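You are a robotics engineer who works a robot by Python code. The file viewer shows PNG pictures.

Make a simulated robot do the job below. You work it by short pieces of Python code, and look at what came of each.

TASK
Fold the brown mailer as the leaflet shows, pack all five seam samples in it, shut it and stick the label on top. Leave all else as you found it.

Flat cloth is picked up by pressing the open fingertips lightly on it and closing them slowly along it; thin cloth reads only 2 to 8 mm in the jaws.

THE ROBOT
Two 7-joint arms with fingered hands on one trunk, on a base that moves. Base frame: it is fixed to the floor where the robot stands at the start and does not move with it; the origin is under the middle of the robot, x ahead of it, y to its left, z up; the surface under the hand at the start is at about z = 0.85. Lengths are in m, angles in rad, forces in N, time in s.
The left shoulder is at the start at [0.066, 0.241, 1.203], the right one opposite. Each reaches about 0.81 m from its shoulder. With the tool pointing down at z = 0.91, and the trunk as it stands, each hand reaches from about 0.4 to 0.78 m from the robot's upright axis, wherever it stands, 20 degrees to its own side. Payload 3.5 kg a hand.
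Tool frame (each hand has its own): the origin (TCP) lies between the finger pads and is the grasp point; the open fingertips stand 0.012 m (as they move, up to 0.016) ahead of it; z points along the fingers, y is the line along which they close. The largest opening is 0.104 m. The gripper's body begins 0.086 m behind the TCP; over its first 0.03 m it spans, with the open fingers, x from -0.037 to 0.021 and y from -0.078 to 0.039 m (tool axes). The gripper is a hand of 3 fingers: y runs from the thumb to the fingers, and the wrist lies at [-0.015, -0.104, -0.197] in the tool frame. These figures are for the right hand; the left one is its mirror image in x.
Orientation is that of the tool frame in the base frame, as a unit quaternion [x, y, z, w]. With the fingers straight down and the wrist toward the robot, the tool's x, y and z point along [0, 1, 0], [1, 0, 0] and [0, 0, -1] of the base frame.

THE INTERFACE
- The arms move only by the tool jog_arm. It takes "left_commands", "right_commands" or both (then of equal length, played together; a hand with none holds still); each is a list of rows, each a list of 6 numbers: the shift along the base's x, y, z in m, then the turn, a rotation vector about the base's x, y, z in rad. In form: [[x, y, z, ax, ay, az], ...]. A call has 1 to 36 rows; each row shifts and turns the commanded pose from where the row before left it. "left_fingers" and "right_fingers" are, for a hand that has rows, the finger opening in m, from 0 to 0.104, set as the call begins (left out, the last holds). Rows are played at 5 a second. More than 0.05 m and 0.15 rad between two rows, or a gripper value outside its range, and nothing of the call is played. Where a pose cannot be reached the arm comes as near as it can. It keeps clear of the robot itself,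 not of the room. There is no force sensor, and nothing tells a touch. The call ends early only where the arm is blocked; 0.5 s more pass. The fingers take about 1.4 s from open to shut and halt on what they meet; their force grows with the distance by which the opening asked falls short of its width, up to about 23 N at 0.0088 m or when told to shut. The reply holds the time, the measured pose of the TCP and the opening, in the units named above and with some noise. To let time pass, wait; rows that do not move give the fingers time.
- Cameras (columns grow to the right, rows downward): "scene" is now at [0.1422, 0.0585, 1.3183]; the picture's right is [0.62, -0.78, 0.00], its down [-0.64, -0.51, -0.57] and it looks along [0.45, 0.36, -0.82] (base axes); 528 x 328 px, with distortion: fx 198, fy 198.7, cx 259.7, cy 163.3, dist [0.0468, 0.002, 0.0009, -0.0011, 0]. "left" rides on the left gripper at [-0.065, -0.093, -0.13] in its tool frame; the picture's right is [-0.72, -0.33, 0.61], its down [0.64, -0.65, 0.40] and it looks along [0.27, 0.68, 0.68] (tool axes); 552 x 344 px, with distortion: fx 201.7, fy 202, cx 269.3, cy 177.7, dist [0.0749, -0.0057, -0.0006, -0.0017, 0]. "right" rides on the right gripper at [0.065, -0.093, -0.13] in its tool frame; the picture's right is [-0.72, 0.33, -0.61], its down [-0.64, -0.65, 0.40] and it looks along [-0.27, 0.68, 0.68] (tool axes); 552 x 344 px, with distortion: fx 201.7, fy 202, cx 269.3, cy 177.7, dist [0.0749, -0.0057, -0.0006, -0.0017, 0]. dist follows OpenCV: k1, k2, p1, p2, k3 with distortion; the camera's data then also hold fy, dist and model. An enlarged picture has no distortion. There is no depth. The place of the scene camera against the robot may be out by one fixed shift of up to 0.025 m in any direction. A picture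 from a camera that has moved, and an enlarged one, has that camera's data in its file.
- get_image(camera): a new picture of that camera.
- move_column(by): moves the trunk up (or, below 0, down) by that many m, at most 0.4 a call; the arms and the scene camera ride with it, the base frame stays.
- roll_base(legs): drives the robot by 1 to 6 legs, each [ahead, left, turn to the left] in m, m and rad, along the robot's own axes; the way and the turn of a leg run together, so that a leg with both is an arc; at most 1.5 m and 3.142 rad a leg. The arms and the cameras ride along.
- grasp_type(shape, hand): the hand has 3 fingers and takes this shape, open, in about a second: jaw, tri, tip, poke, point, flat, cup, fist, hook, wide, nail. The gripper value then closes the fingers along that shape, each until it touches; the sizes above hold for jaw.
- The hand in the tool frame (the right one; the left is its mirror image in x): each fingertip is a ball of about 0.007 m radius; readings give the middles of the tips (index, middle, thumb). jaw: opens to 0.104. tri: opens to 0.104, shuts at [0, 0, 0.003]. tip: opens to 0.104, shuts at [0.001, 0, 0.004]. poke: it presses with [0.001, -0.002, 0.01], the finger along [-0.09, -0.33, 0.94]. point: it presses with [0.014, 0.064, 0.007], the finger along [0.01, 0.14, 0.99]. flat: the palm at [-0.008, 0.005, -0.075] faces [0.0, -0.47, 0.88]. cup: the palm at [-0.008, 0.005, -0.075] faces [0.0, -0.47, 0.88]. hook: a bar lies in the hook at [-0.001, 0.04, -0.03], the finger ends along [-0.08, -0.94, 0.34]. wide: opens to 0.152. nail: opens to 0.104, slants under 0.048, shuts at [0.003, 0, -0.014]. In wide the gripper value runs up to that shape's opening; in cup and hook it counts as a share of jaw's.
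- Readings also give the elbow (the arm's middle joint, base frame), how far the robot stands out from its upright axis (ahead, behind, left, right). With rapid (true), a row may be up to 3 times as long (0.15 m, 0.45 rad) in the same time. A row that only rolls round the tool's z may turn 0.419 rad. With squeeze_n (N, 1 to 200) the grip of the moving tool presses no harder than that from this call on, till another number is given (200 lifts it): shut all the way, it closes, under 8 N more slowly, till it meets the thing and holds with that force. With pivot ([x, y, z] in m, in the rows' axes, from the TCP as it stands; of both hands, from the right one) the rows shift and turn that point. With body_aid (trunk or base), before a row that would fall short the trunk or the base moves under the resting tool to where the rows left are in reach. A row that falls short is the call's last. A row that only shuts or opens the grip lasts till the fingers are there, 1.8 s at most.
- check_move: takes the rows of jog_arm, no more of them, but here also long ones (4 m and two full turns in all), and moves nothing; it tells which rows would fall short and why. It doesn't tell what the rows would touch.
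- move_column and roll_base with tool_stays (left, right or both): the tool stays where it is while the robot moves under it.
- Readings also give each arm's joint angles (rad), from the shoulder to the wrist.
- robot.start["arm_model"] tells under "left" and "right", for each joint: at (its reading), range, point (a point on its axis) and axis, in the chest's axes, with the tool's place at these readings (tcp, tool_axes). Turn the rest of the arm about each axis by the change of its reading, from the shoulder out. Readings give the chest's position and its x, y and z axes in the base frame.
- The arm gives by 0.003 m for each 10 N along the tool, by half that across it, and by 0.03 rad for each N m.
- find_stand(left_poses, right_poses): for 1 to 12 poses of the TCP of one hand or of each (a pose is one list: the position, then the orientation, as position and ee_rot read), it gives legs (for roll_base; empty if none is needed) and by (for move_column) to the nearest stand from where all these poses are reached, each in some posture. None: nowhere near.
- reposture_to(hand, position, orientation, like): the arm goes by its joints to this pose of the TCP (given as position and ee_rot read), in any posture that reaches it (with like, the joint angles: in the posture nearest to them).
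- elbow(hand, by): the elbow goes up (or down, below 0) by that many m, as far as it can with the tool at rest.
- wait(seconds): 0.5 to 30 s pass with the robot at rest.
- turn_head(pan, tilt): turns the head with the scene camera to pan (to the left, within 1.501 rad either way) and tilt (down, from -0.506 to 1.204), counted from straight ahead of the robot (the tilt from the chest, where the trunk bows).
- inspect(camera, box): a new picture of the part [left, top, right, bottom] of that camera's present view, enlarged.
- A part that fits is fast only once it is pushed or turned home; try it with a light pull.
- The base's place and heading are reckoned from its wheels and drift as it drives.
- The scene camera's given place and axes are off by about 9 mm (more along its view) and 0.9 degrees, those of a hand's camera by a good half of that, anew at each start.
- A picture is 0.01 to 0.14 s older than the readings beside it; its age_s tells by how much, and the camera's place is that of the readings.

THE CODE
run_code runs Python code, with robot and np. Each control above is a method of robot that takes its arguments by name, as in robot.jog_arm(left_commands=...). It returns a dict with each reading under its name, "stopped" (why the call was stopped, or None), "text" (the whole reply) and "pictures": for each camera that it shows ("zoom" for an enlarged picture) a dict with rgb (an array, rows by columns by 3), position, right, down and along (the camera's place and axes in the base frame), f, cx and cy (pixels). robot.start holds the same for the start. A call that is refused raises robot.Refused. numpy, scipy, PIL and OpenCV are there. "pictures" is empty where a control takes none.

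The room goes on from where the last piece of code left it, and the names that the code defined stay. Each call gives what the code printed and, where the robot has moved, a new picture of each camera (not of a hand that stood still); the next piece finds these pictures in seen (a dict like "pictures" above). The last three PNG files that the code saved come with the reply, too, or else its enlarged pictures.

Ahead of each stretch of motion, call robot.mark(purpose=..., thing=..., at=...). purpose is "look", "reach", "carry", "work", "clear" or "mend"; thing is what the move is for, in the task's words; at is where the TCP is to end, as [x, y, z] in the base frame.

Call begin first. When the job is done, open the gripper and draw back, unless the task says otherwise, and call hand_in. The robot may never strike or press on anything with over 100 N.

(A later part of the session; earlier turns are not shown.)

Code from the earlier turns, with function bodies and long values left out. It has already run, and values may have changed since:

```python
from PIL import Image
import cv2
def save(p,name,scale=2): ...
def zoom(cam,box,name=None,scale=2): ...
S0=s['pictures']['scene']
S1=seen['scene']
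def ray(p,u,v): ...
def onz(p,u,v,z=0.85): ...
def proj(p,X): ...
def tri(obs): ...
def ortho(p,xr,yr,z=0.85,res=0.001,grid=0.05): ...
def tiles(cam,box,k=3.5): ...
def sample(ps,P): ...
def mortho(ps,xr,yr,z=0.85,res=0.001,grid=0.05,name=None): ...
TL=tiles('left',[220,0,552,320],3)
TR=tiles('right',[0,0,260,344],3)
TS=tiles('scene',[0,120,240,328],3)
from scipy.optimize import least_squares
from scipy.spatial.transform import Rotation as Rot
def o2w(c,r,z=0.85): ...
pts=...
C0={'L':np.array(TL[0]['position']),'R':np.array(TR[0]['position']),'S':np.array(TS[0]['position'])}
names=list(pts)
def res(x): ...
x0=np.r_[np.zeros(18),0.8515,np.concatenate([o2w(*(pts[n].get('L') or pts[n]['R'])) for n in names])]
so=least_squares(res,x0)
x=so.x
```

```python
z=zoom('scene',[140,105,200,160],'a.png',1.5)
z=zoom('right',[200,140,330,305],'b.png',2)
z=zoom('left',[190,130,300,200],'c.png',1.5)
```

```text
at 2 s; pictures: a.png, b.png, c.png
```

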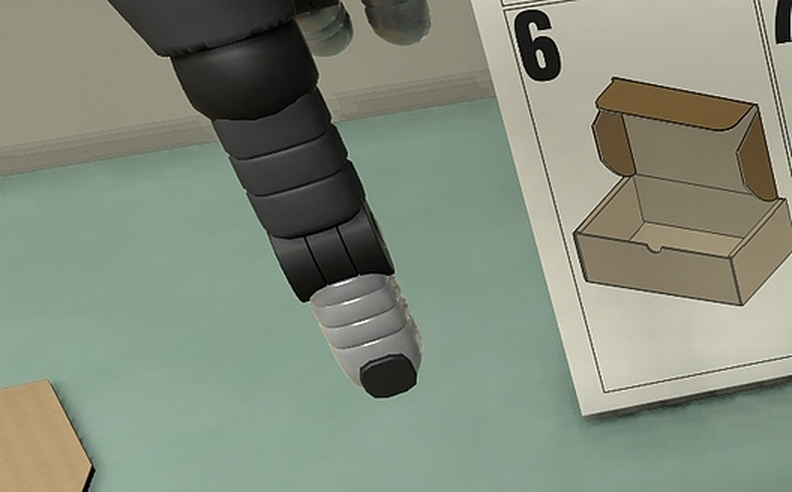

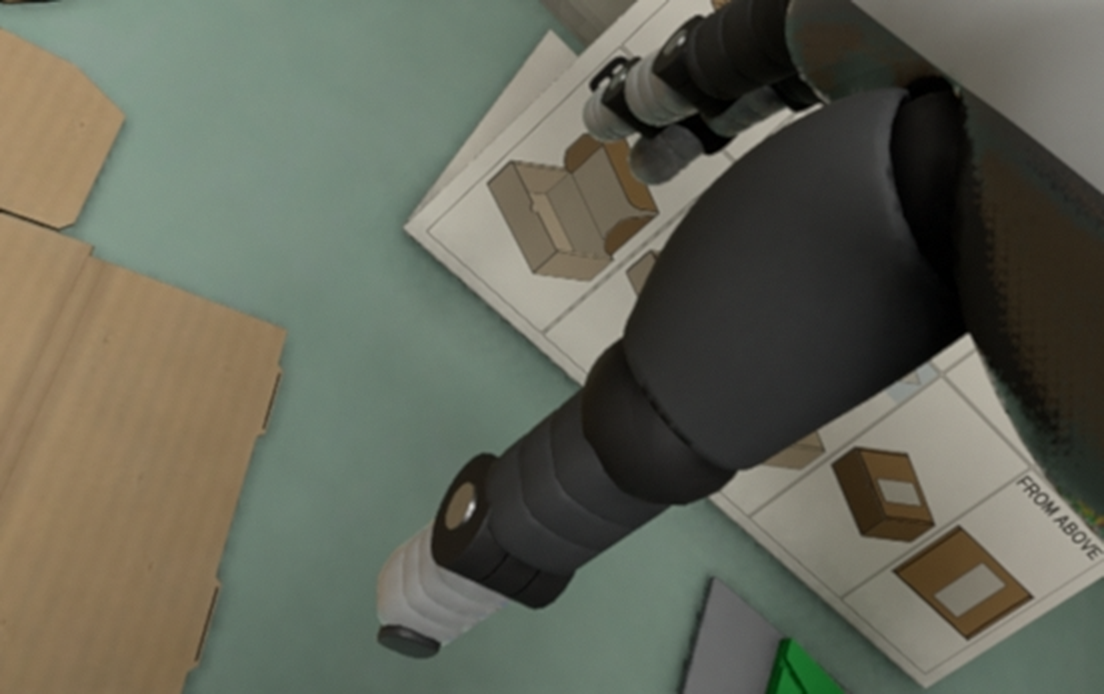

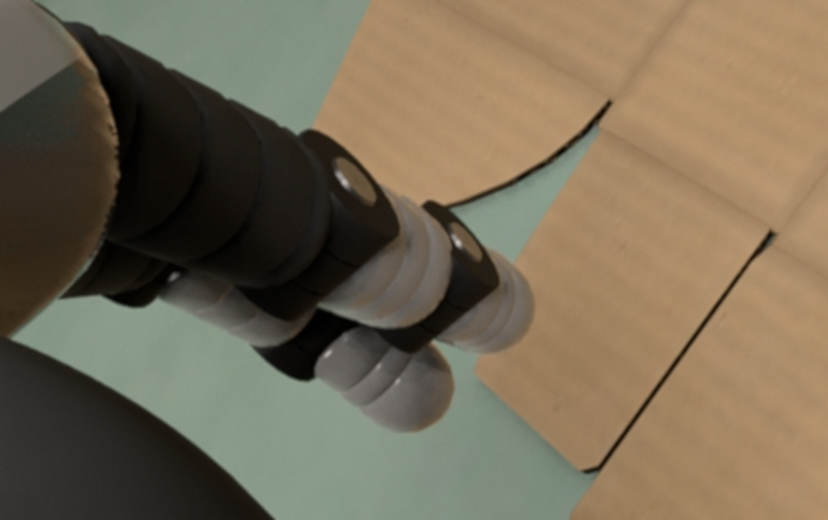

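```python
z=zoom('scene',[130,200,500,328],'a.png',2)
im=mortho([S0],(-0.2,1.2),(-0.3,1.2),z=0.87,res=0.0015,grid=0.1,name='b.png')
im=mortho([S1],(0.0,1.2),(-1.0,0.5),z=0.87,res=0.0015,grid=0.1,name='c.png')
```

```text
at 2 s; pictures: a.png, b.png, c.png
```

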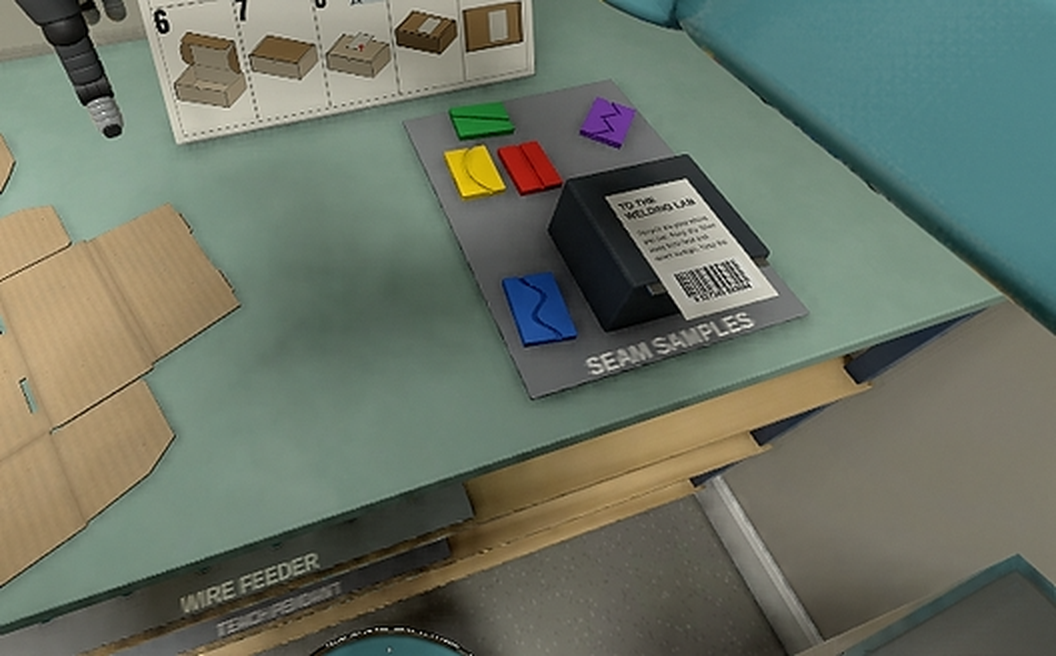

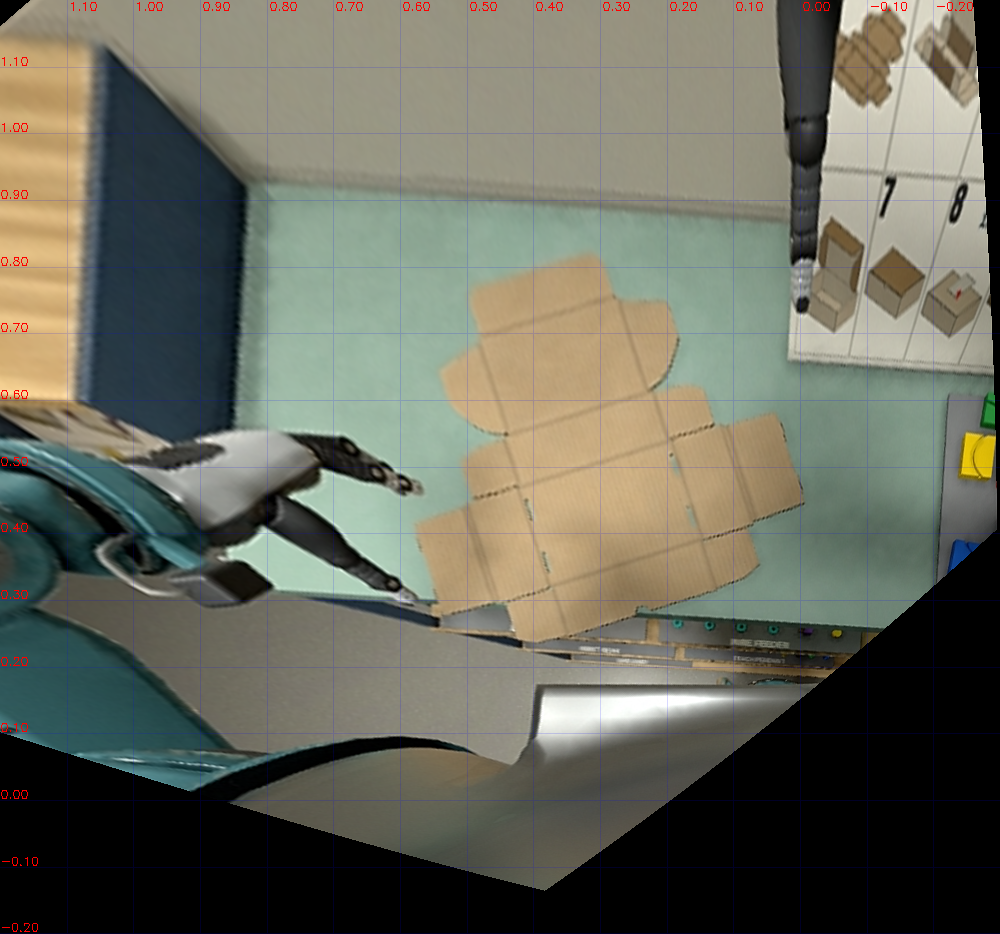

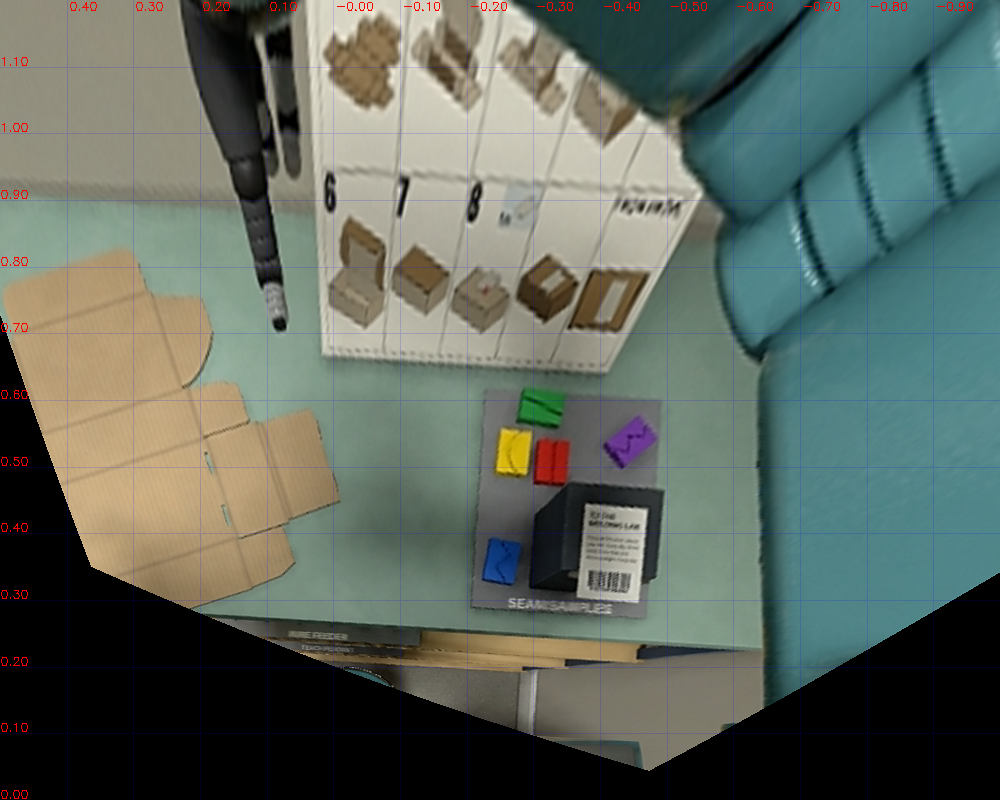

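```python
AM=robot.start['arm_model']
def fk(hand,q):
    m=AM[hand]; R=np.eye(3); t=np.zeros(3); P=[];A=[]
    for i in range(7):
        a=np.array(m['axis'][i]);a/=np.linalg.norm(a);p=np.array(m['point'][i])
        P.append(R@p+t);A.append(R@a)
        Ri=Rot.from_rotvec(a*(q[i]-m['at'][i])).as_matrix()
        t=R@(p-Ri@p)+t; R=R@Ri
    return R@np.array(m['tcp'])+t, R@np.array(m['tool_axes']).T, np.array(P),np.array(A)
st=dict(robot.start)
def chest(r=None):
    r=r or st; return np.array(r['chest position']),np.array(r['chest axes']).T
for h in('left','right'):
    p,R,P,A=fk(h,st[h+'_joint angles']); c,Rc=chest(); print(Rc@p+c,(Rc@R).T,'\n',(P@Rc.T+c))
    print('tool frame pts',(P-p)@R,'axis7',A[6]@R)
r=robot.check_move(right_commands=[[0.0,-0.2,-0.18,0,0,1.2]])
print(r)
r=robot.check_move(right_commands=[[0.25,-0.2,-0.18,0,0,1.57]])
print(r['text'])
```

```text
[0.3116 0.4356 0.9764] [[ 0.0002  1.     -0.0012]
 [ 1.     -0.0002 -0.0009]
 [-0.0009 -0.0012 -1.    ]] 
 [[ 0.0657  0.1733  1.2039]
 [ 0.0657  0.2403  1.2039]
 [ 0.0297  0.3035  1.15  ]
 [-0.0315  0.4676  1.0288]
 [ 0.0517  0.4798  1.0698]
 [ 0.2073  0.4509  1.1737]
 [ 0.2404  0.4509  1.1298]]
tool frame pts [[-0.2626 -0.246  -0.2269]
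 [-0.1956 -0.246  -0.227 ]
 [-0.1323 -0.282  -0.1732]
 [ 0.0319 -0.3431 -0.0521]
 [ 0.0441 -0.2599 -0.0932]
 [ 0.0151 -0.1044 -0.1972]
 [ 0.0151 -0.0713 -0.1533]] axis7 [ 0.0001 -0.6019 -0.7986]
[0.5089 0.0283 1.0725] [[-0.0009  1.     -0.0008]
 [ 1.      0.0009 -0.0014]
 [-0.0014 -0.0008 -1.    ]] 
 [[ 0.0657 -0.1737  1.2039]
 [ 0.0657 -0.2407  1.2039]
 [ 0.1552 -0.2525  1.1978]
 [ 0.3682 -0.2528  1.1914]
 [ 0.3994 -0.1681  1.2159]
 [ 0.4047  0.0133  1.2698]
 [ 0.4378  0.0133  1.2259]]
tool frame pts [[-0.2017 -0.4435 -0.1305]
 [-0.2687 -0.4435 -0.1305]
 [-0.2807 -0.3541 -0.1245]
 [-0.2811 -0.141  -0.1184]
 [-0.1964 -0.1098 -0.1431]
 [-0.0151 -0.1044 -0.1972]
 [-0.0151 -0.0713 -0.1533]] axis7 [-0.      0.6019  0.7986]
{'stopped': None, 'text': 'every row is in reach\nright fingertips at the last pose, as now bent (base frame): [[0.525, -0.115, 0.889], [0.541, -0.121, 0.888], [0.488, -0.227, 0.89]]', 'every row is in reach': '', 'right fingertips at the last pose, as now bent (base frame)': [[0.525, -0.115, 0.889], [0.541, -0.121, 0.888], [0.488, -0.227, 0.89]], 'pictures': {}}
right hand would fall short: row 1 (row 1: the arm is stretched; short by 0.115 m and 0.506 rad; no clear posture reaches the last pose from here; it does with the base 0.1 m ahead and 0.0 to the left and the trunk moved by -0.3; with body_aid the robot looks for a place from which the rows are in reach)
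right fingertips at the last pose, as now bent (base frame): [[0.753, -0.114, 0.889], [0.77, -0.113, 0.888], [0.759, -0.231, 0.89]]
at 2 s; pictures: scene
```

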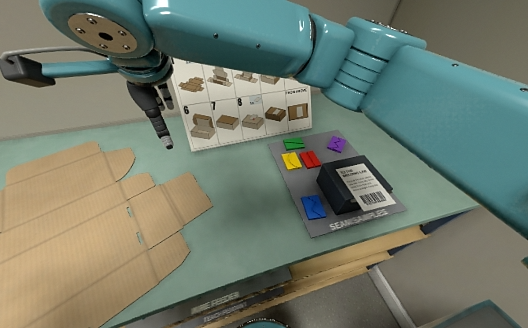

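```python
def corr(p,dp,dr):
    q=dict(p); R=Rot.from_rotvec(dr).as_matrix(); q['position']=np.array(p['position'])+dp
    for k in('right','down','along'): q[k]=R@np.array(p[k])
    return q
cal0=x[:18].reshape(3,6).copy()
TLc=[corr(p,cal0[0,:3],cal0[0,3:]) for p in TL];TRc=[corr(p,cal0[1,:3],cal0[1,3:]) for p in TR];TSc=[corr(p,cal0[2,:3],cal0[2,3:]) for p in TS]
BOX=dict(o=np.array([0.4258,0.2798,0.8476]),th=np.radians(17.85))
def Rz(a): return Rot.from_rotvec([0,0,a]).as_matrix()
def B(a,b=None,z=None):
    v=np.array(a if b is None else [a,b,z],float); return BOX['o']+v@Rz(BOX['th']).T
def Bi(X): return (np.array(X,float)-BOX['o'])@Rz(BOX['th'])
def bortho(ps,ar,br,z=0.002,res=0.0005,grid=0.02,name=None):
    As=np.arange(ar[1],ar[0],-res); Bs=np.arange(br[1],br[0],-res)
    AA,BB=np.meshgrid(As,Bs,indexing='ij')
    P=B(np.stack([AA.ravel(),BB.ravel(),np.full(AA.size,z)],1))
    im=np.ascontiguousarray(sample(ps,P).reshape(AA.shape+(3,)))
    if grid:
        ov=im.copy()
        for x_ in np.arange(np.ceil(ar[0]/grid)*grid,ar[1],grid):
            r=int(round((ar[1]-x_)/res)); cv2.line(ov,(0,r),(im.shape[1],r),(0,0,255),1)
            for t in(im,ov): cv2.putText(t,'%d'%round(x_*1000),(0,r-2),0,0.4,(255,0,0),1)
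        for y_ in np.arange(np.ceil(br[0]/grid)*grid,br[1],grid):
            c=int(round((br[1]-y_)/res)); cv2.line(ov,(c,0),(c,im.shape[0]),(0,0,255),1)
            for t in(im,ov): cv2.putText(t,'%d'%round(y_*1000),(c+2,10),0,0.35,(255,0,0),1)
        im=cv2.addWeighted(im,0.85,ov,0.15,0)
    if name: Image.fromarray(im).save(name)
    return im
bortho(TSc,(-0.18,0.40),(-0.30,0.14),res=0.0004,name='a.png')
bortho(TLc,(-0.18,0.40),(-0.14,0.30),res=0.0004,name='b.png');
```

```text
at 2 s; pictures: a.png, b.png
```

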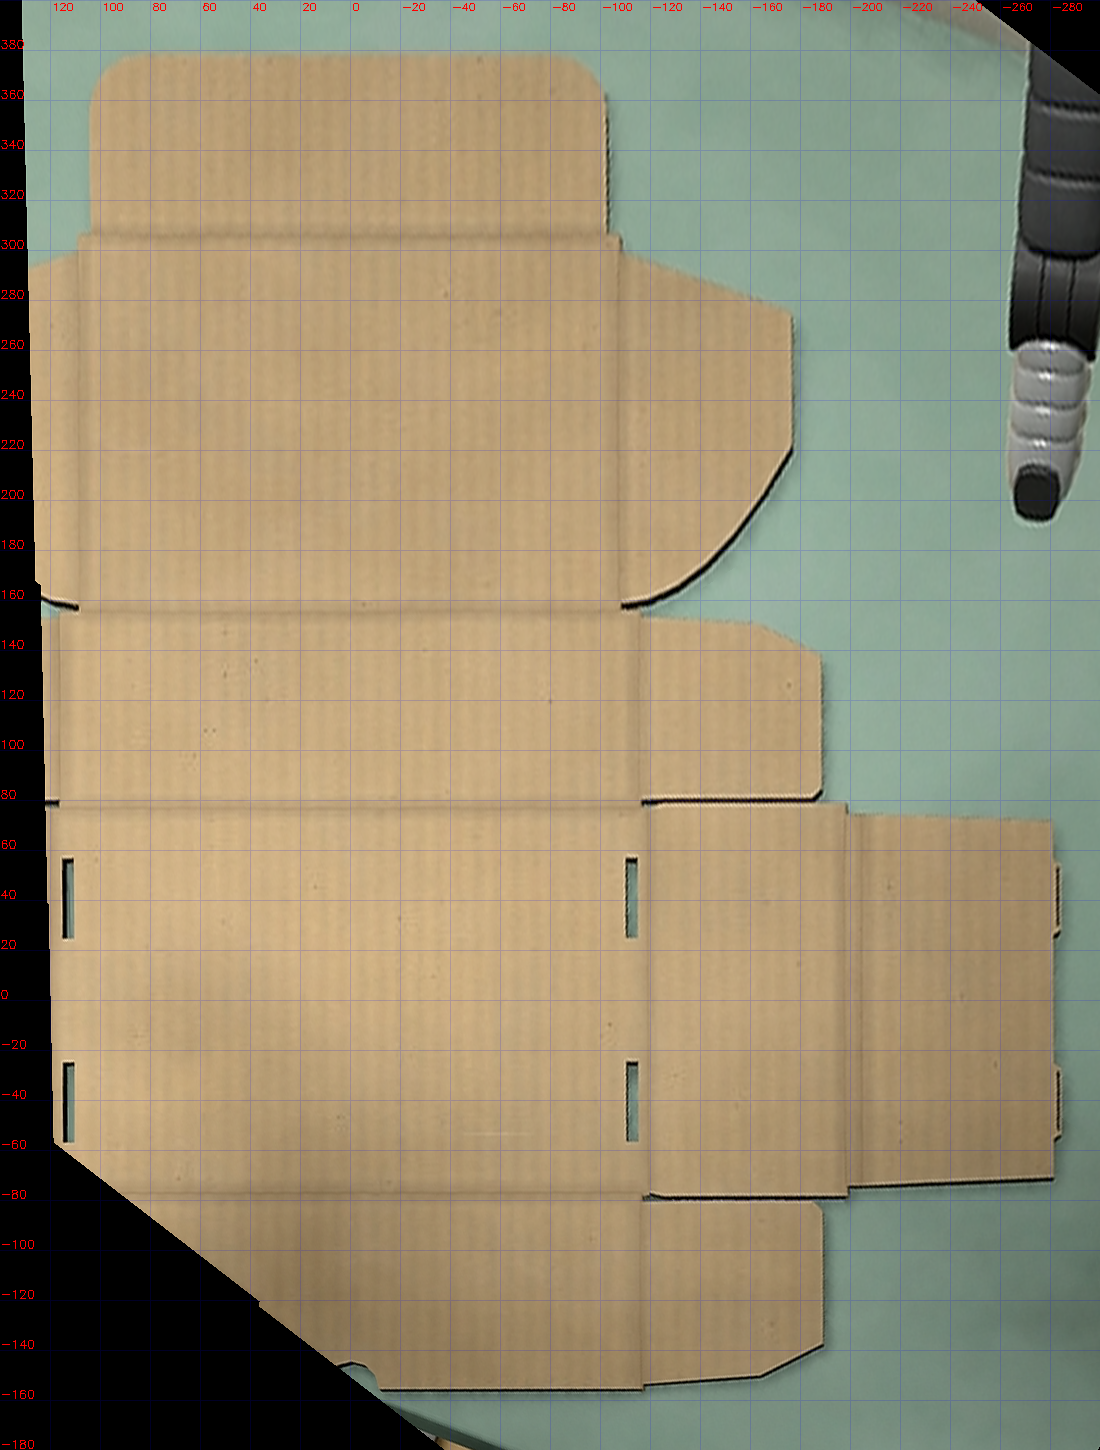

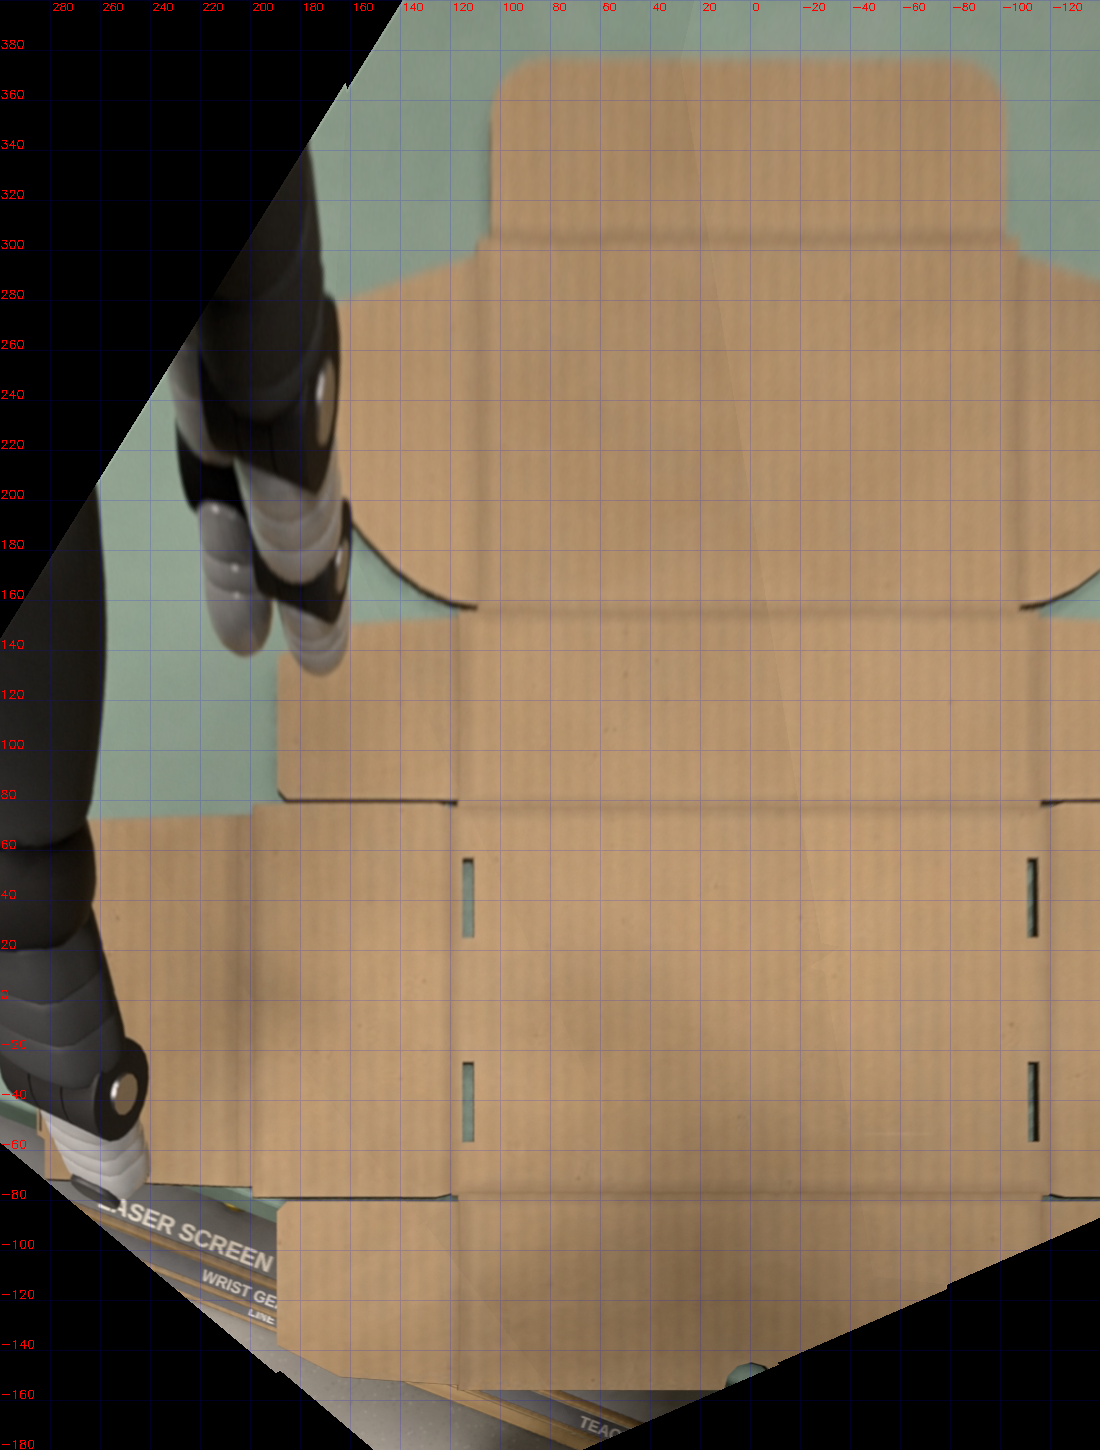

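```python
from scipy.spatial.transform import Slerp
D2=np.radians
R0=np.array([[0,1,0],[1,0,0],[0,0,-1.]])
def ori(yaw=0,pitch=0,roll=0,th=None):
    # yaw about z (box frame), pitch: fingers lean to tool +y, roll: fingers lean to the left of the yawed frame
    th=BOX['th'] if th is None else th
    return Rz(th+D2(yaw))@Rot.from_rotvec([D2(roll),0,0]).as_matrix()@Rot.from_rotvec([0,-D2(pitch),0]).as_matrix()@R0
def meas(h,r=None):
    r=r or st; return np.array(r[h+'_position']),Rot.from_quat(r[h+'_ee_rot']).as_matrix()
cmd={h:meas(h) for h in('left','right')}
def delta(A,Bq): return list(Bq[0]-A[0])+list(Rot.from_matrix(Bq[1]@A[1].T).as_rotvec())
def chk(h,poses):
    rows=[];c=cmd[h]
    for P in poses: rows.append([float(v) for v in delta(c,P)]); c=P
    try: return robot.check_move(**{h+'_commands':rows})['text'].split('\n')[0]
    except robot.Refused as e: return 'REF '+str(e)
def at(ptool,X,R): return (np.array(X)-R@np.array(ptool),R)
TH=np.array([0,-0.0585,0.002])
for D in(0.44,0.48):
    def Pz(a,b,z): return np.array([D+a,b,0.848+z])
    T={'Lfront':('left',at(TH,Pz(-0.15,0.09,-0.008),ori(-50,40,th=0))),
       'Lfront2':('left',at(TH,Pz(-0.05,0.09,0.06),ori(-50,30,th=0))),
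       'Rhold':('right',(Pz(0.0,-0.04,0.012),ori(60,0,th=0))),
       'Rhold0':('right',(Pz(0.0,-0.04,0.012),ori(20,0,th=0))),
       'Lear':('left',(Pz(0.11,0.17,0.0),ori(-90,10,th=0))),
       'Lear60':('left',(Pz(0.11,0.17,0.0),ori(-60,10,th=0))),
       'Ldust':('left',(Pz(0.19,0.14,0.0),ori(-30,10,th=0))),
       'Lback':('left',(Pz(0.10,0.10,0.06),ori(-90,30,-15,th=0))),
       'Lside':('left',(Pz(0.0,0.27,0.0),ori(-90,15,th=0))),
       'Lside2':('left',(Pz(0.0,0.09,0.03),ori(-90,0,th=0))),
       }
    for k,(h,P) in T.items(): print(D,k,chk(h,[P])[:260])
```

```text
0.44 Lfront left hand would fall short: row 1 (row 1: joint 4 at its end (1 is at the shoulder); short by 0.352 m and 0.977 rad; another posture of the arm reaches the last pose; with body_aid the robot looks for a place from which the rows are in reach)
0.44 Lfront2 left hand would fall short: row 1 (row 1: joint 4 at its end (1 is at the shoulder); short by 0.346 m and 0.873 rad; another posture of the arm reaches the last pose; with body_aid the robot looks for a place from which the rows are in reach)
0.44 Rhold every row is in reach
0.44 Rhold0 every row is in reach
0.44 Lear every row is in reach
0.44 Lear60 every row is in reach
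0.44 Ldust every row is in reach
0.44 Lback every row is in reach
0.44 Lside every row is in reach
0.44 Lside2 every row is in reach
0.48 Lfront left hand would fall short: row 1 (row 1: joint 4 at its end (1 is at the shoulder); short by 0.35 m and 0.977 rad; another posture of the arm reaches the last pose; with body_aid the robot looks for a place from which the rows are in reach)
0.48 Lfront2 left hand would fall short: row 1 (row 1: joint 4 at its end (1 is at the shoulder); short by 0.344 m and 0.838 rad; another posture of the arm reaches the last pose; with body_aid the robot looks for a place from which the rows are in reach)
0.48 Rhold every row is in reach
0.48 Rhold0 every row is in reach
0.48 Lear every row is in reach
0.48 Lear60 every row is in reach
0.48 Ldust every row is in reach
0.48 Lback left hand would fall short: row 1 (row 1: the arm is stretched; short by 0.007 m and 0.017 rad; the last pose is in reach with the trunk moved by -0.1 m; with body_aid the robot looks for a place from which the rows are in reach)
0.48 Lside every row is in reach
0.48 Lside2 every row is in reach
at 2 s; pictures: scene
```

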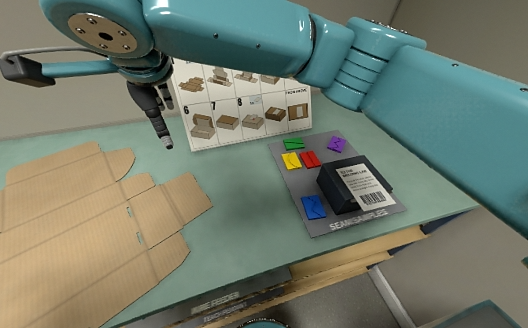

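```python
def upd(r):
    global st
    st.update({k:v for k,v in r.items() if k not in('pictures','text')}); return r
def brief(r=None):
    r=r or st
    for h in('left','right'):
        p,R=meas(h,r); e=p-cmd[h][0]; er=Rot.from_matrix(R@cmd[h][1].T).as_rotvec()
        print(h,'box',Bi(p),'err',e@Rz(BOX['th']),'rot',er@Rz(BOX['th']),'w',r[h+'_width'],r[h+'_shape'],'q',r[h+'_joint angles'])
        print('    tips',Bi(np.array(r[h+'_fingertips'])@R.T+p).round(4).tolist(),'elbow',Bi(r[h+'_elbow']))
    print('stopped',r.get('stopped'),'t',r['clock'])
D=0.46; th=BOX['th']; tgt=BOX['o'][:2]-D*np.array([np.cos(th),np.sin(th)])
x_,y_,h_=0.0014,0.0024,-0.006
dth=th-h_; d=(tgt-[x_,y_])@Rz(h_)[:2,:2]
# arc leg: constant body velocity while turning
A=np.array([[np.sin(dth),-(1-np.cos(dth))],[1-np.cos(dth),np.sin(dth)]])/dth
leg=np.linalg.solve(A,d); print(tgt,leg,dth)
robot.mark(purpose='reach',thing='brown mailer (stand square to it)',at=[0.464,0.32,1.072])
r=upd(robot.roll_base(legs=[[float(leg[0]),float(leg[1]),float(dth)]])); print(r['text'])
r=upd(robot.turn_head(pan=0.0,tilt=0.95))
cmd={h:meas(h) for h in('left','right')}; brief()
```

```text
[-0.0121  0.1388] [0.0075 0.1374] 0.3175412714809879
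clock: 3.4
left_position: [0.1369, 0.6507, 0.9753]
left_ee_rot: [0.579, 0.815, 0.0, 0.001]
left_width: 0.1036
left_shape: jaw
left_fingertips: [[-0.0064, 0.0583, 0.0033], [0.0111, 0.0589, 0.0041], [-0.0002, -0.0583, 0.0015]]
left_joint angles: [-0.463, 0.773, 0.951, 2.435, 1.129, -1.515, 0.154]
left_elbow: [-0.1962, 0.5672, 1.0285]
right_position: [0.4568, 0.3318, 1.0722]
right_ee_rot: [0.579, 0.815, 0.0, 0.0]
right_width: 0.1036
right_shape: jaw
right_fingertips: [[0.0061, 0.0576, 0.0029], [-0.0101, 0.0592, 0.0044], [0.0, -0.0587, 0.0019]]
right_joint angles: [1.63, 0.131, -1.278, 1.688, 0.873, -1.784, 1.37]
right_elbow: [0.416, 0.0194, 1.1925]
trunk travel left (down, up): [-0.3, 0.454]
robot x, y, heading: [-0.0183, 0.135, 0.335]
stands out: [0.585, 0.24, 0.54, 0.31]
chest position: [0.0283, 0.1523, 1.2067]
chest axes: [[0.9365, 0.3267, -0.1273], [-0.3294, 0.9442, -0.0005], [0.12, 0.0424, 0.9919]]
head pan, tilt: [-0.351, 0.852]
left box [-0.1612  0.4418  0.1279] err [0. 0. 0.] rot [0. 0. 0.] w 0.1036 jaw q [-0.463, 0.773, 0.951, 2.435, 1.129, -1.515, 0.154]
    tips [[-0.1028, 0.4368, 0.1246], [-0.1026, 0.4543, 0.1238], [-0.2195, 0.4402, 0.1264]] elbow [-0.5059  0.4671  0.1801]
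right box [0.0456 0.0401 0.2245] err [0. 0. 0.] rot [0. 0. 0.] w 0.1036 jaw q [1.63, 0.131, -1.278, 1.688, 0.873, -1.784, 1.37]
    tips [[0.103, 0.0475, 0.2216], [0.105, 0.0314, 0.2201], [-0.0131, 0.0387, 0.2226]] elbow [-0.0891 -0.2449  0.3449]
stopped None t 4.6
at 5 s; pictures: scene, right, left
```

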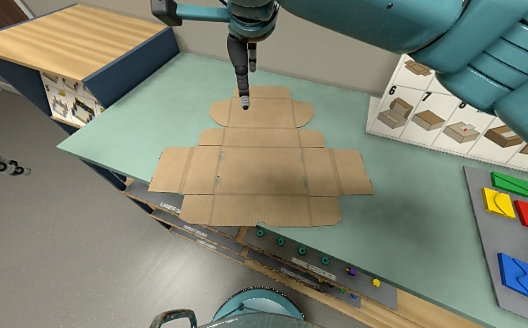

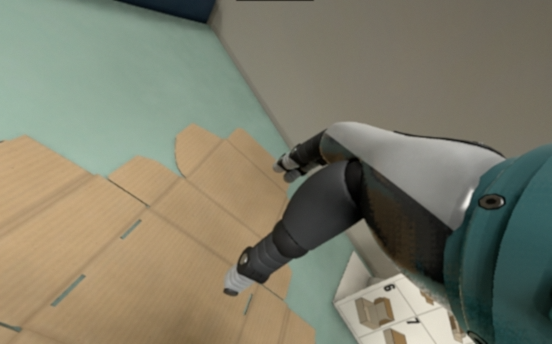

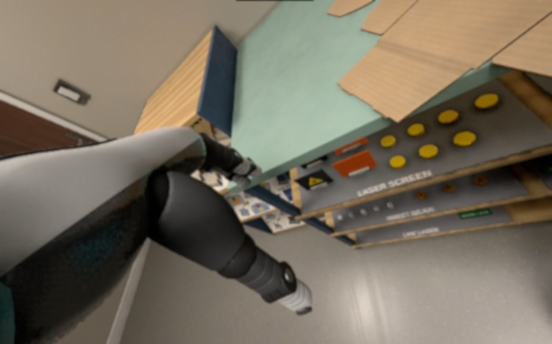

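```python
def camR(p): return np.array([p['right'],p['down'],p['along']]).T
CAL={}
for i,(k,T) in enumerate((('left',TL),('right',TR),('scene',TS))):
    Rc=camR(T[0]); CAL[k]=dict(dp=Rc.T@cal0[i,:3],dr=Rc.T@cal0[i,3:],sh=np.zeros(3))
CAL['scene']['sh']=cal0[2,:3].copy(); CAL['scene']['dp']=np.zeros(3)
def fix(p,cam,cal=None):
    c=(cal or CAL)[cam]; Rc=camR(p); hd=p.get('heading',st['robot x, y, heading'][2])
    return corr(p,Rc@c['dp']+Rz(hd)@c['sh'],Rc@c['dr'])
def Rx(a): return Rot.from_rotvec([a,0,0]).as_matrix()
def Ry(a): return Rot.from_rotvec([0,a,0]).as_matrix()
ZH=0.001
def hinge(P,pt,axis,ang):
    R=Rot.from_rotvec(np.array(axis,float)*D2(ang)).as_matrix(); pt=np.array(pt,float); return (P-pt)@R.T+pt
def poly(l,z=0.002): return np.array([[a/1000,b/1000,z] for a,b in l])
ANG=dict(F=0,K=0,lid=0,tuck=0,eFL=0,eFR=0,eKL=0,eKR=0,dL=0,dR=0,oL=0,oR=0,s1L=0,s1R=0,s2L=0,s2R=0)
def chain(name,A):
    # hinges from the panel inward: (point, axis, angle)
    s=1 if name.endswith('L') else -1
    F=((-.0775,0,ZH),(0,1,0),A['F']); K=((.0775,0,ZH),(0,-1,0),A['K']); Ld=((.1555,0,ZH),(0,-1,0),A['lid'])
    if name=='base': return []
    if name=='F': return [F]
    if name=='K': return [K]
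    if name=='lid': return [Ld,K]
    if name=='tuck': return [((.3055,0,ZH),(0,-1,0),A['tuck']),Ld,K]
    if name[0]=='e': return [((0,s*.1165,ZH),(s,0,0),A[name]),F if name[1]=='F' else K]
    if name[0]=='d': return [((0,s*.108,ZH),(s,0,0),A[name]),Ld,K]
    S=name[-1]; o=((0,s*.12,ZH),(s,0,0),A['o'+S])
    if name[0]=='o': return [o]
    if name[0]=='i': return [((0,s*.205,ZH),(s,0,0),A['s2'+S]),((0,s*.199,ZH),(s,0,0),A['s1'+S]),o]
def fold(name,P,A=None):
    A={**ANG,**(A or {})}; P=np.array(P,float)
    for h in chain(name,A): P=hinge(P,*h)
    return P
PAN={'base':poly([(-77.5,-120),(77.5,-120),(77.5,120),(-77.5,120)]),
'F':poly([(-77.5,-116.5),(-155.5,-116.5),(-155.5,-11),(-145,0),(-155.5,11),(-155.5,116.5),(-77.5,116.5)]),
'K':poly([(77.5,-116.5),(155.5,-116.5),(155.5,116.5),(77.5,116.5)]),
'lid':poly([(155.5,-108),(305.5,-108),(305.5,108),(155.5,108)]),
'tuck':poly([(305.5,-103.5),(360,-103.5),(372,-97),(378,-85),(378,85),(372,97),(360,103.5),(305.5,103.5)])}
for S,s_ in(('L',1),('R',-1)):
    for W,w in(('F',-1),('K',1)): PAN['e'+W+S]=poly([(w*a,s_*b) for a,b in[(80.5,116.5),(80.5,185),(84,189),(138,189),(150.5,164),(153.5,116.5)]])
    PAN['d'+S]=poly([(a,s_*b) for a,b in[(158,108),(161,121),(172,139),(193,158),(221,177),(274,177),(299,108)]])
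    PAN['o'+S]=poly([(a,s_*b) for a,b in[(-78.5,120),(-78.5,199),(78.5,199),(78.5,120)]])
    PAN['i'+S]=poly([(a,s_*b) for a,b in[(-74.5,205),(-71.5,281.5),(-55,281.5),(-54,284.5),(-27,284.5),(-26,281.5),(26,281.5),(27,284.5),(54,284.5),(55,281.5),(71.5,281.5),(74.5,205)]])
SLOTS={k:np.array([a*.0408,b*.1126,0.002]) for k,(a,b) in dict(KL=(1,1),FL=(-1,1),KR=(1,-1),FR=(-1,-1)).items()}
def overlay(p,A=None,name=None,scale=2,pts=None,only=None):
    im=np.ascontiguousarray(cv2.resize(p['rgb'],None,fx=scale,fy=scale,interpolation=cv2.INTER_CUBIC))
    def line(P,col):
        Q=np.vstack([P[i]+np.linspace(0,1,6)[:,None]*(P[(i+1)%len(P)]-P[i]) for i in range(len(P))]); W=B(Q)
        if ((W-p['position'])@p['along']).min()<0.02: return
        uv=(proj(p,W)+0.5)*scale-0.5
        if np.abs(uv).max()<2e4: cv2.polylines(im,[np.round(uv*8).astype(np.int32)],False,col,1,cv2.LINE_AA,3)
    for k,P in PAN.items():
        if only is None or k in only: line(fold(k,P,A),(255,0,0))
    if only is None or 'base' in only:
        for c in SLOTS.values(): line(c+np.array([[-.0158,-.0023,0],[.0158,-.0023,0],[.0158,.0023,0],[-.0158,.0023,0]]),(0,0,255))
    if pts is not None:
        for X in np.atleast_2d(pts):
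            uv=(proj(p,X)[0]+0.5)*scale-0.5; rr=p['f']*scale*0.007/np.linalg.norm(X-p['position'])
            cv2.circle(im,tuple(np.round(uv*8).astype(int)),int(rr*8),(0,255,255),1,cv2.LINE_AA,3)
    if name: Image.fromarray(im).save(name)
    return im
def tips(h,r=None):
    r=r or st; p,R=meas(h,r); return np.array(r[h+'_fingertips'])@R.T+p
def alltips(): return np.vstack([tips('left'),tips('right')])
RAW={}
def getraw(cam):
    r=upd(robot.get_image(camera=cam)); RAW[cam]=r['pictures'][cam]; return RAW[cam]
def zat(cam,X,size=0.1):
    p=fix(getraw(cam),cam); uv=proj(p,X)[0]; H,W=p['rgb'].shape[:2]
    w=p['f']*size/((X-p['position'])@p['along']); w=float(np.clip(w,W/6,W)); h=w*H/W
    u=np.clip(uv[0],w/2,W-w/2); v=np.clip(uv[1],h/2,H-h/2)
    q=zoom(cam,[u-w/2,v-h/2,u+w/2,v+h/2]); q['heading']=st['robot x, y, heading'][2]; f=fix(q,cam); f['raw']=q; f['cam']=cam; return f
TS2=tiles('scene',[140,80,380,235],4); TR2=tiles('right',[0,120,340,344],3)
bortho([fix(p,'scene') for p in TS2],(-0.18,0.40),(-0.30,0.30),res=0.0005,name='a.png')
bortho([fix(p,'right') for p in TR2],(-0.18,0.40),(-0.30,0.30),res=0.0005,name='b.png')
z=zat('scene',tips('right').mean(0),0.1); overlay(z,name='c.png',pts=alltips(),only=[]);
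```

```text
at 5 s; pictures: a.png, b.png, c.png
```

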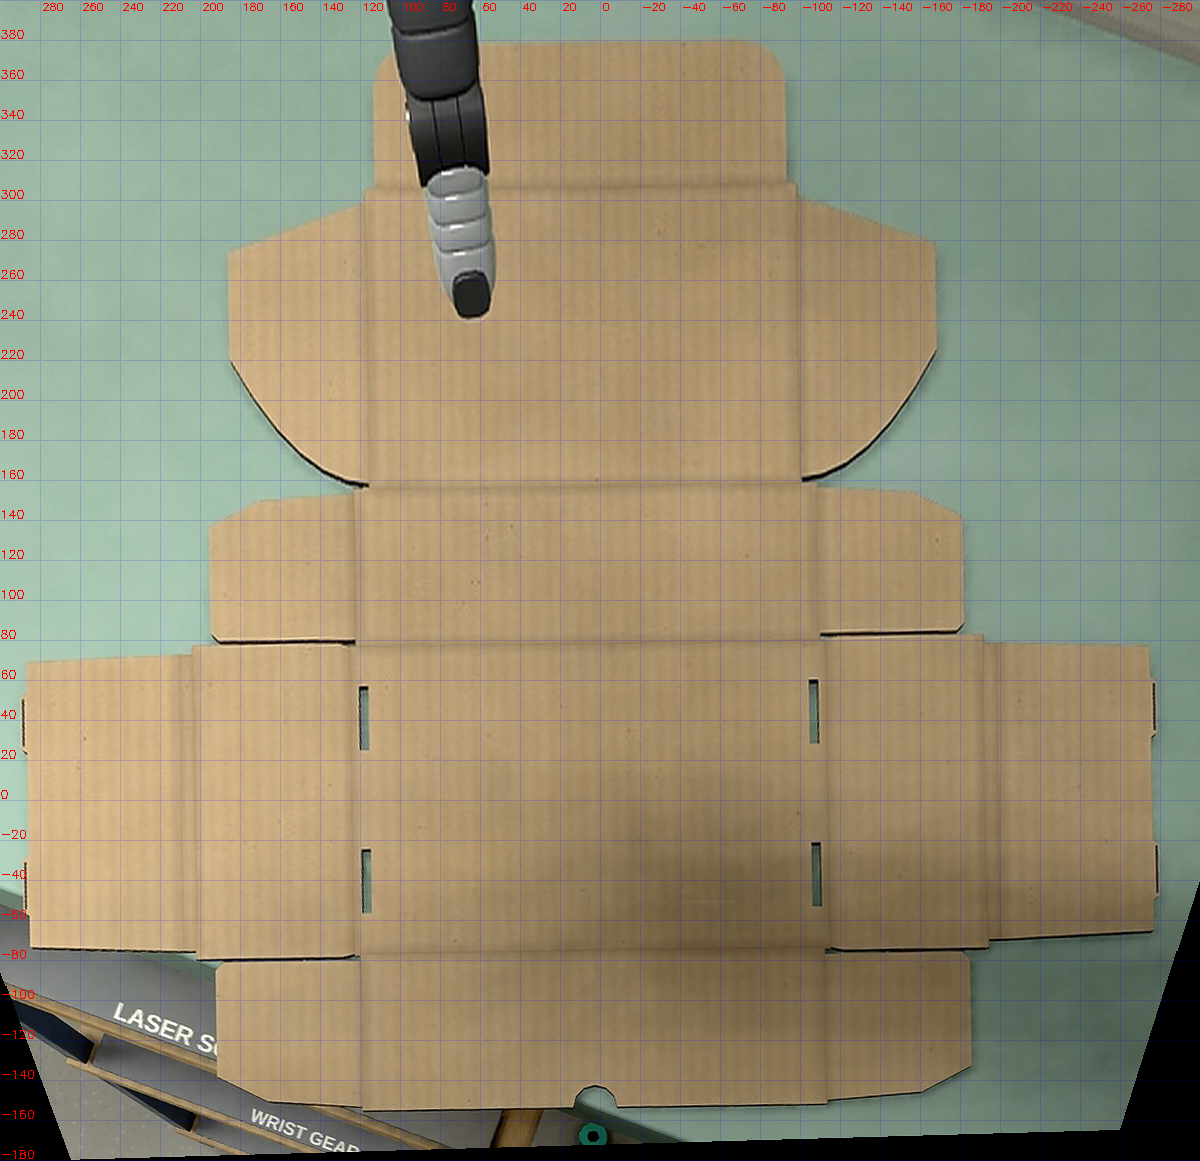

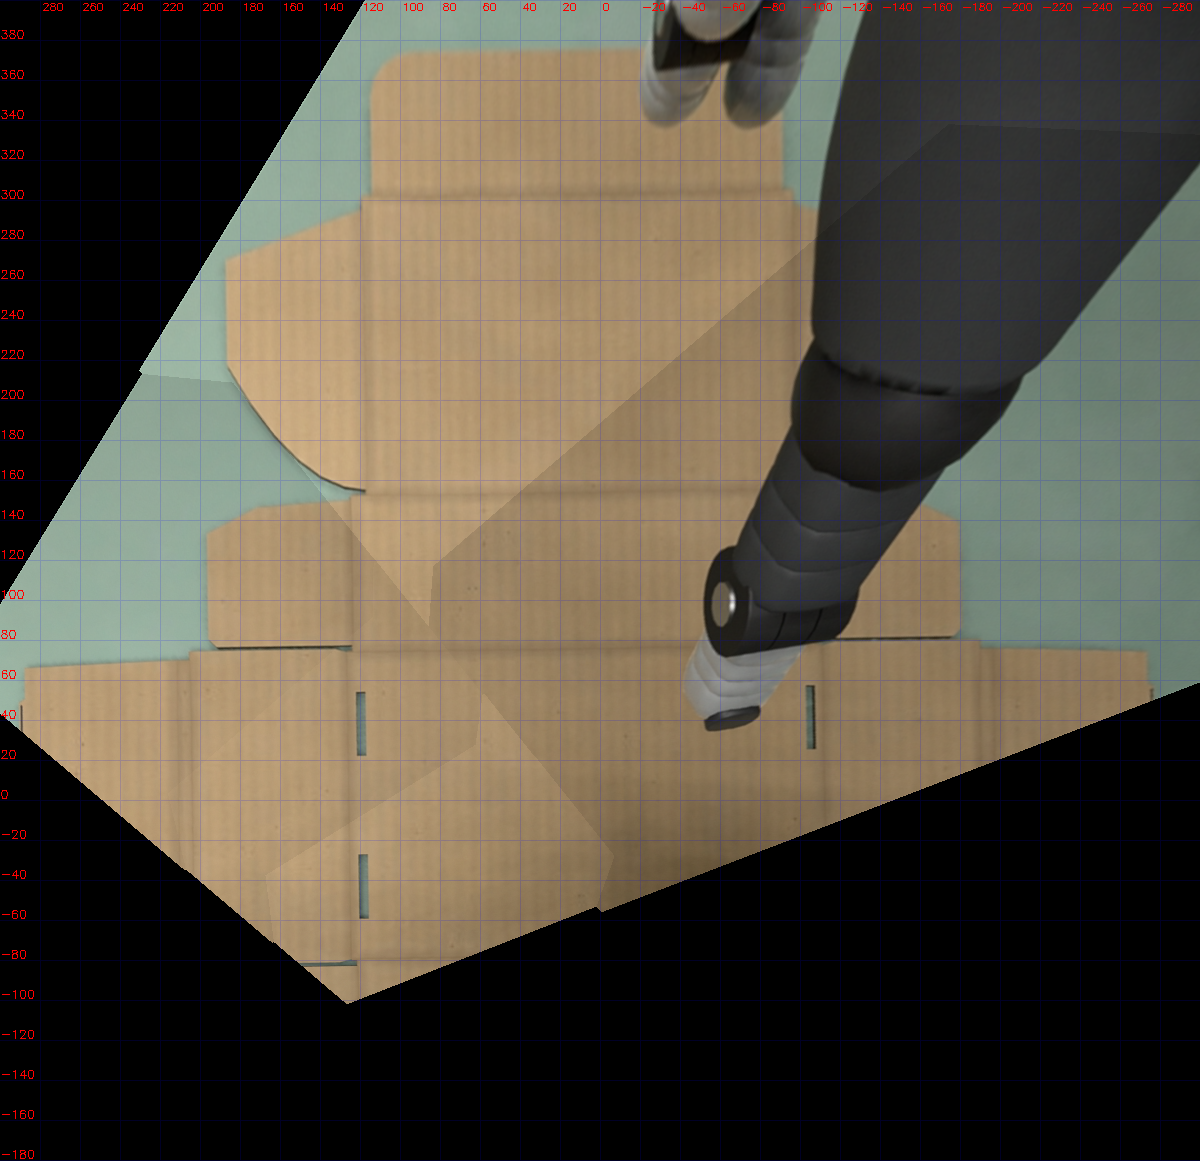

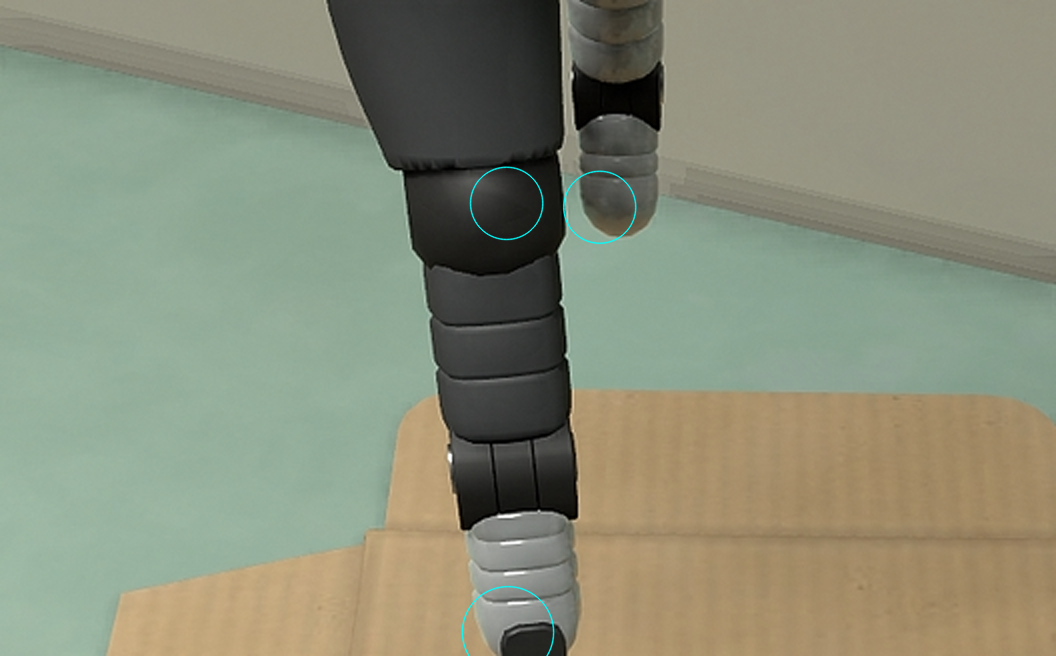

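```python
zs=zat('scene',tips('right').mean(0)+[0,0,-0.01],0.13); overlay(zs,name='a.png',pts=alltips(),only=[])
zr=zat('right',(tips('right')[0]+tips('right')[2])/2,0.16); overlay(zr,name='b.png',pts=tips('right'),only=[])
zl=zat('left',(tips('left')[0]+tips('left')[2])/2,0.16); overlay(zl,name='c.png',pts=tips('left'),only=[])
for z,h in((zs,'right'),(zr,'right'),(zl,'left')): print((proj(z,tips(h))+.5)*2-.5)
```

```text
[[494.314  150.068 ]
 [587.3098 153.9455]
 [495.6348 578.5266]]
[[657.0481  86.3275]
 [718.0335 142.9096]
 [388.4005 774.2929]]
[[455.4029  82.394 ]
 [389.0186 145.1026]
 [718.7843 790.6183]]
at 5 s; pictures: a.png, b.png, c.png
```

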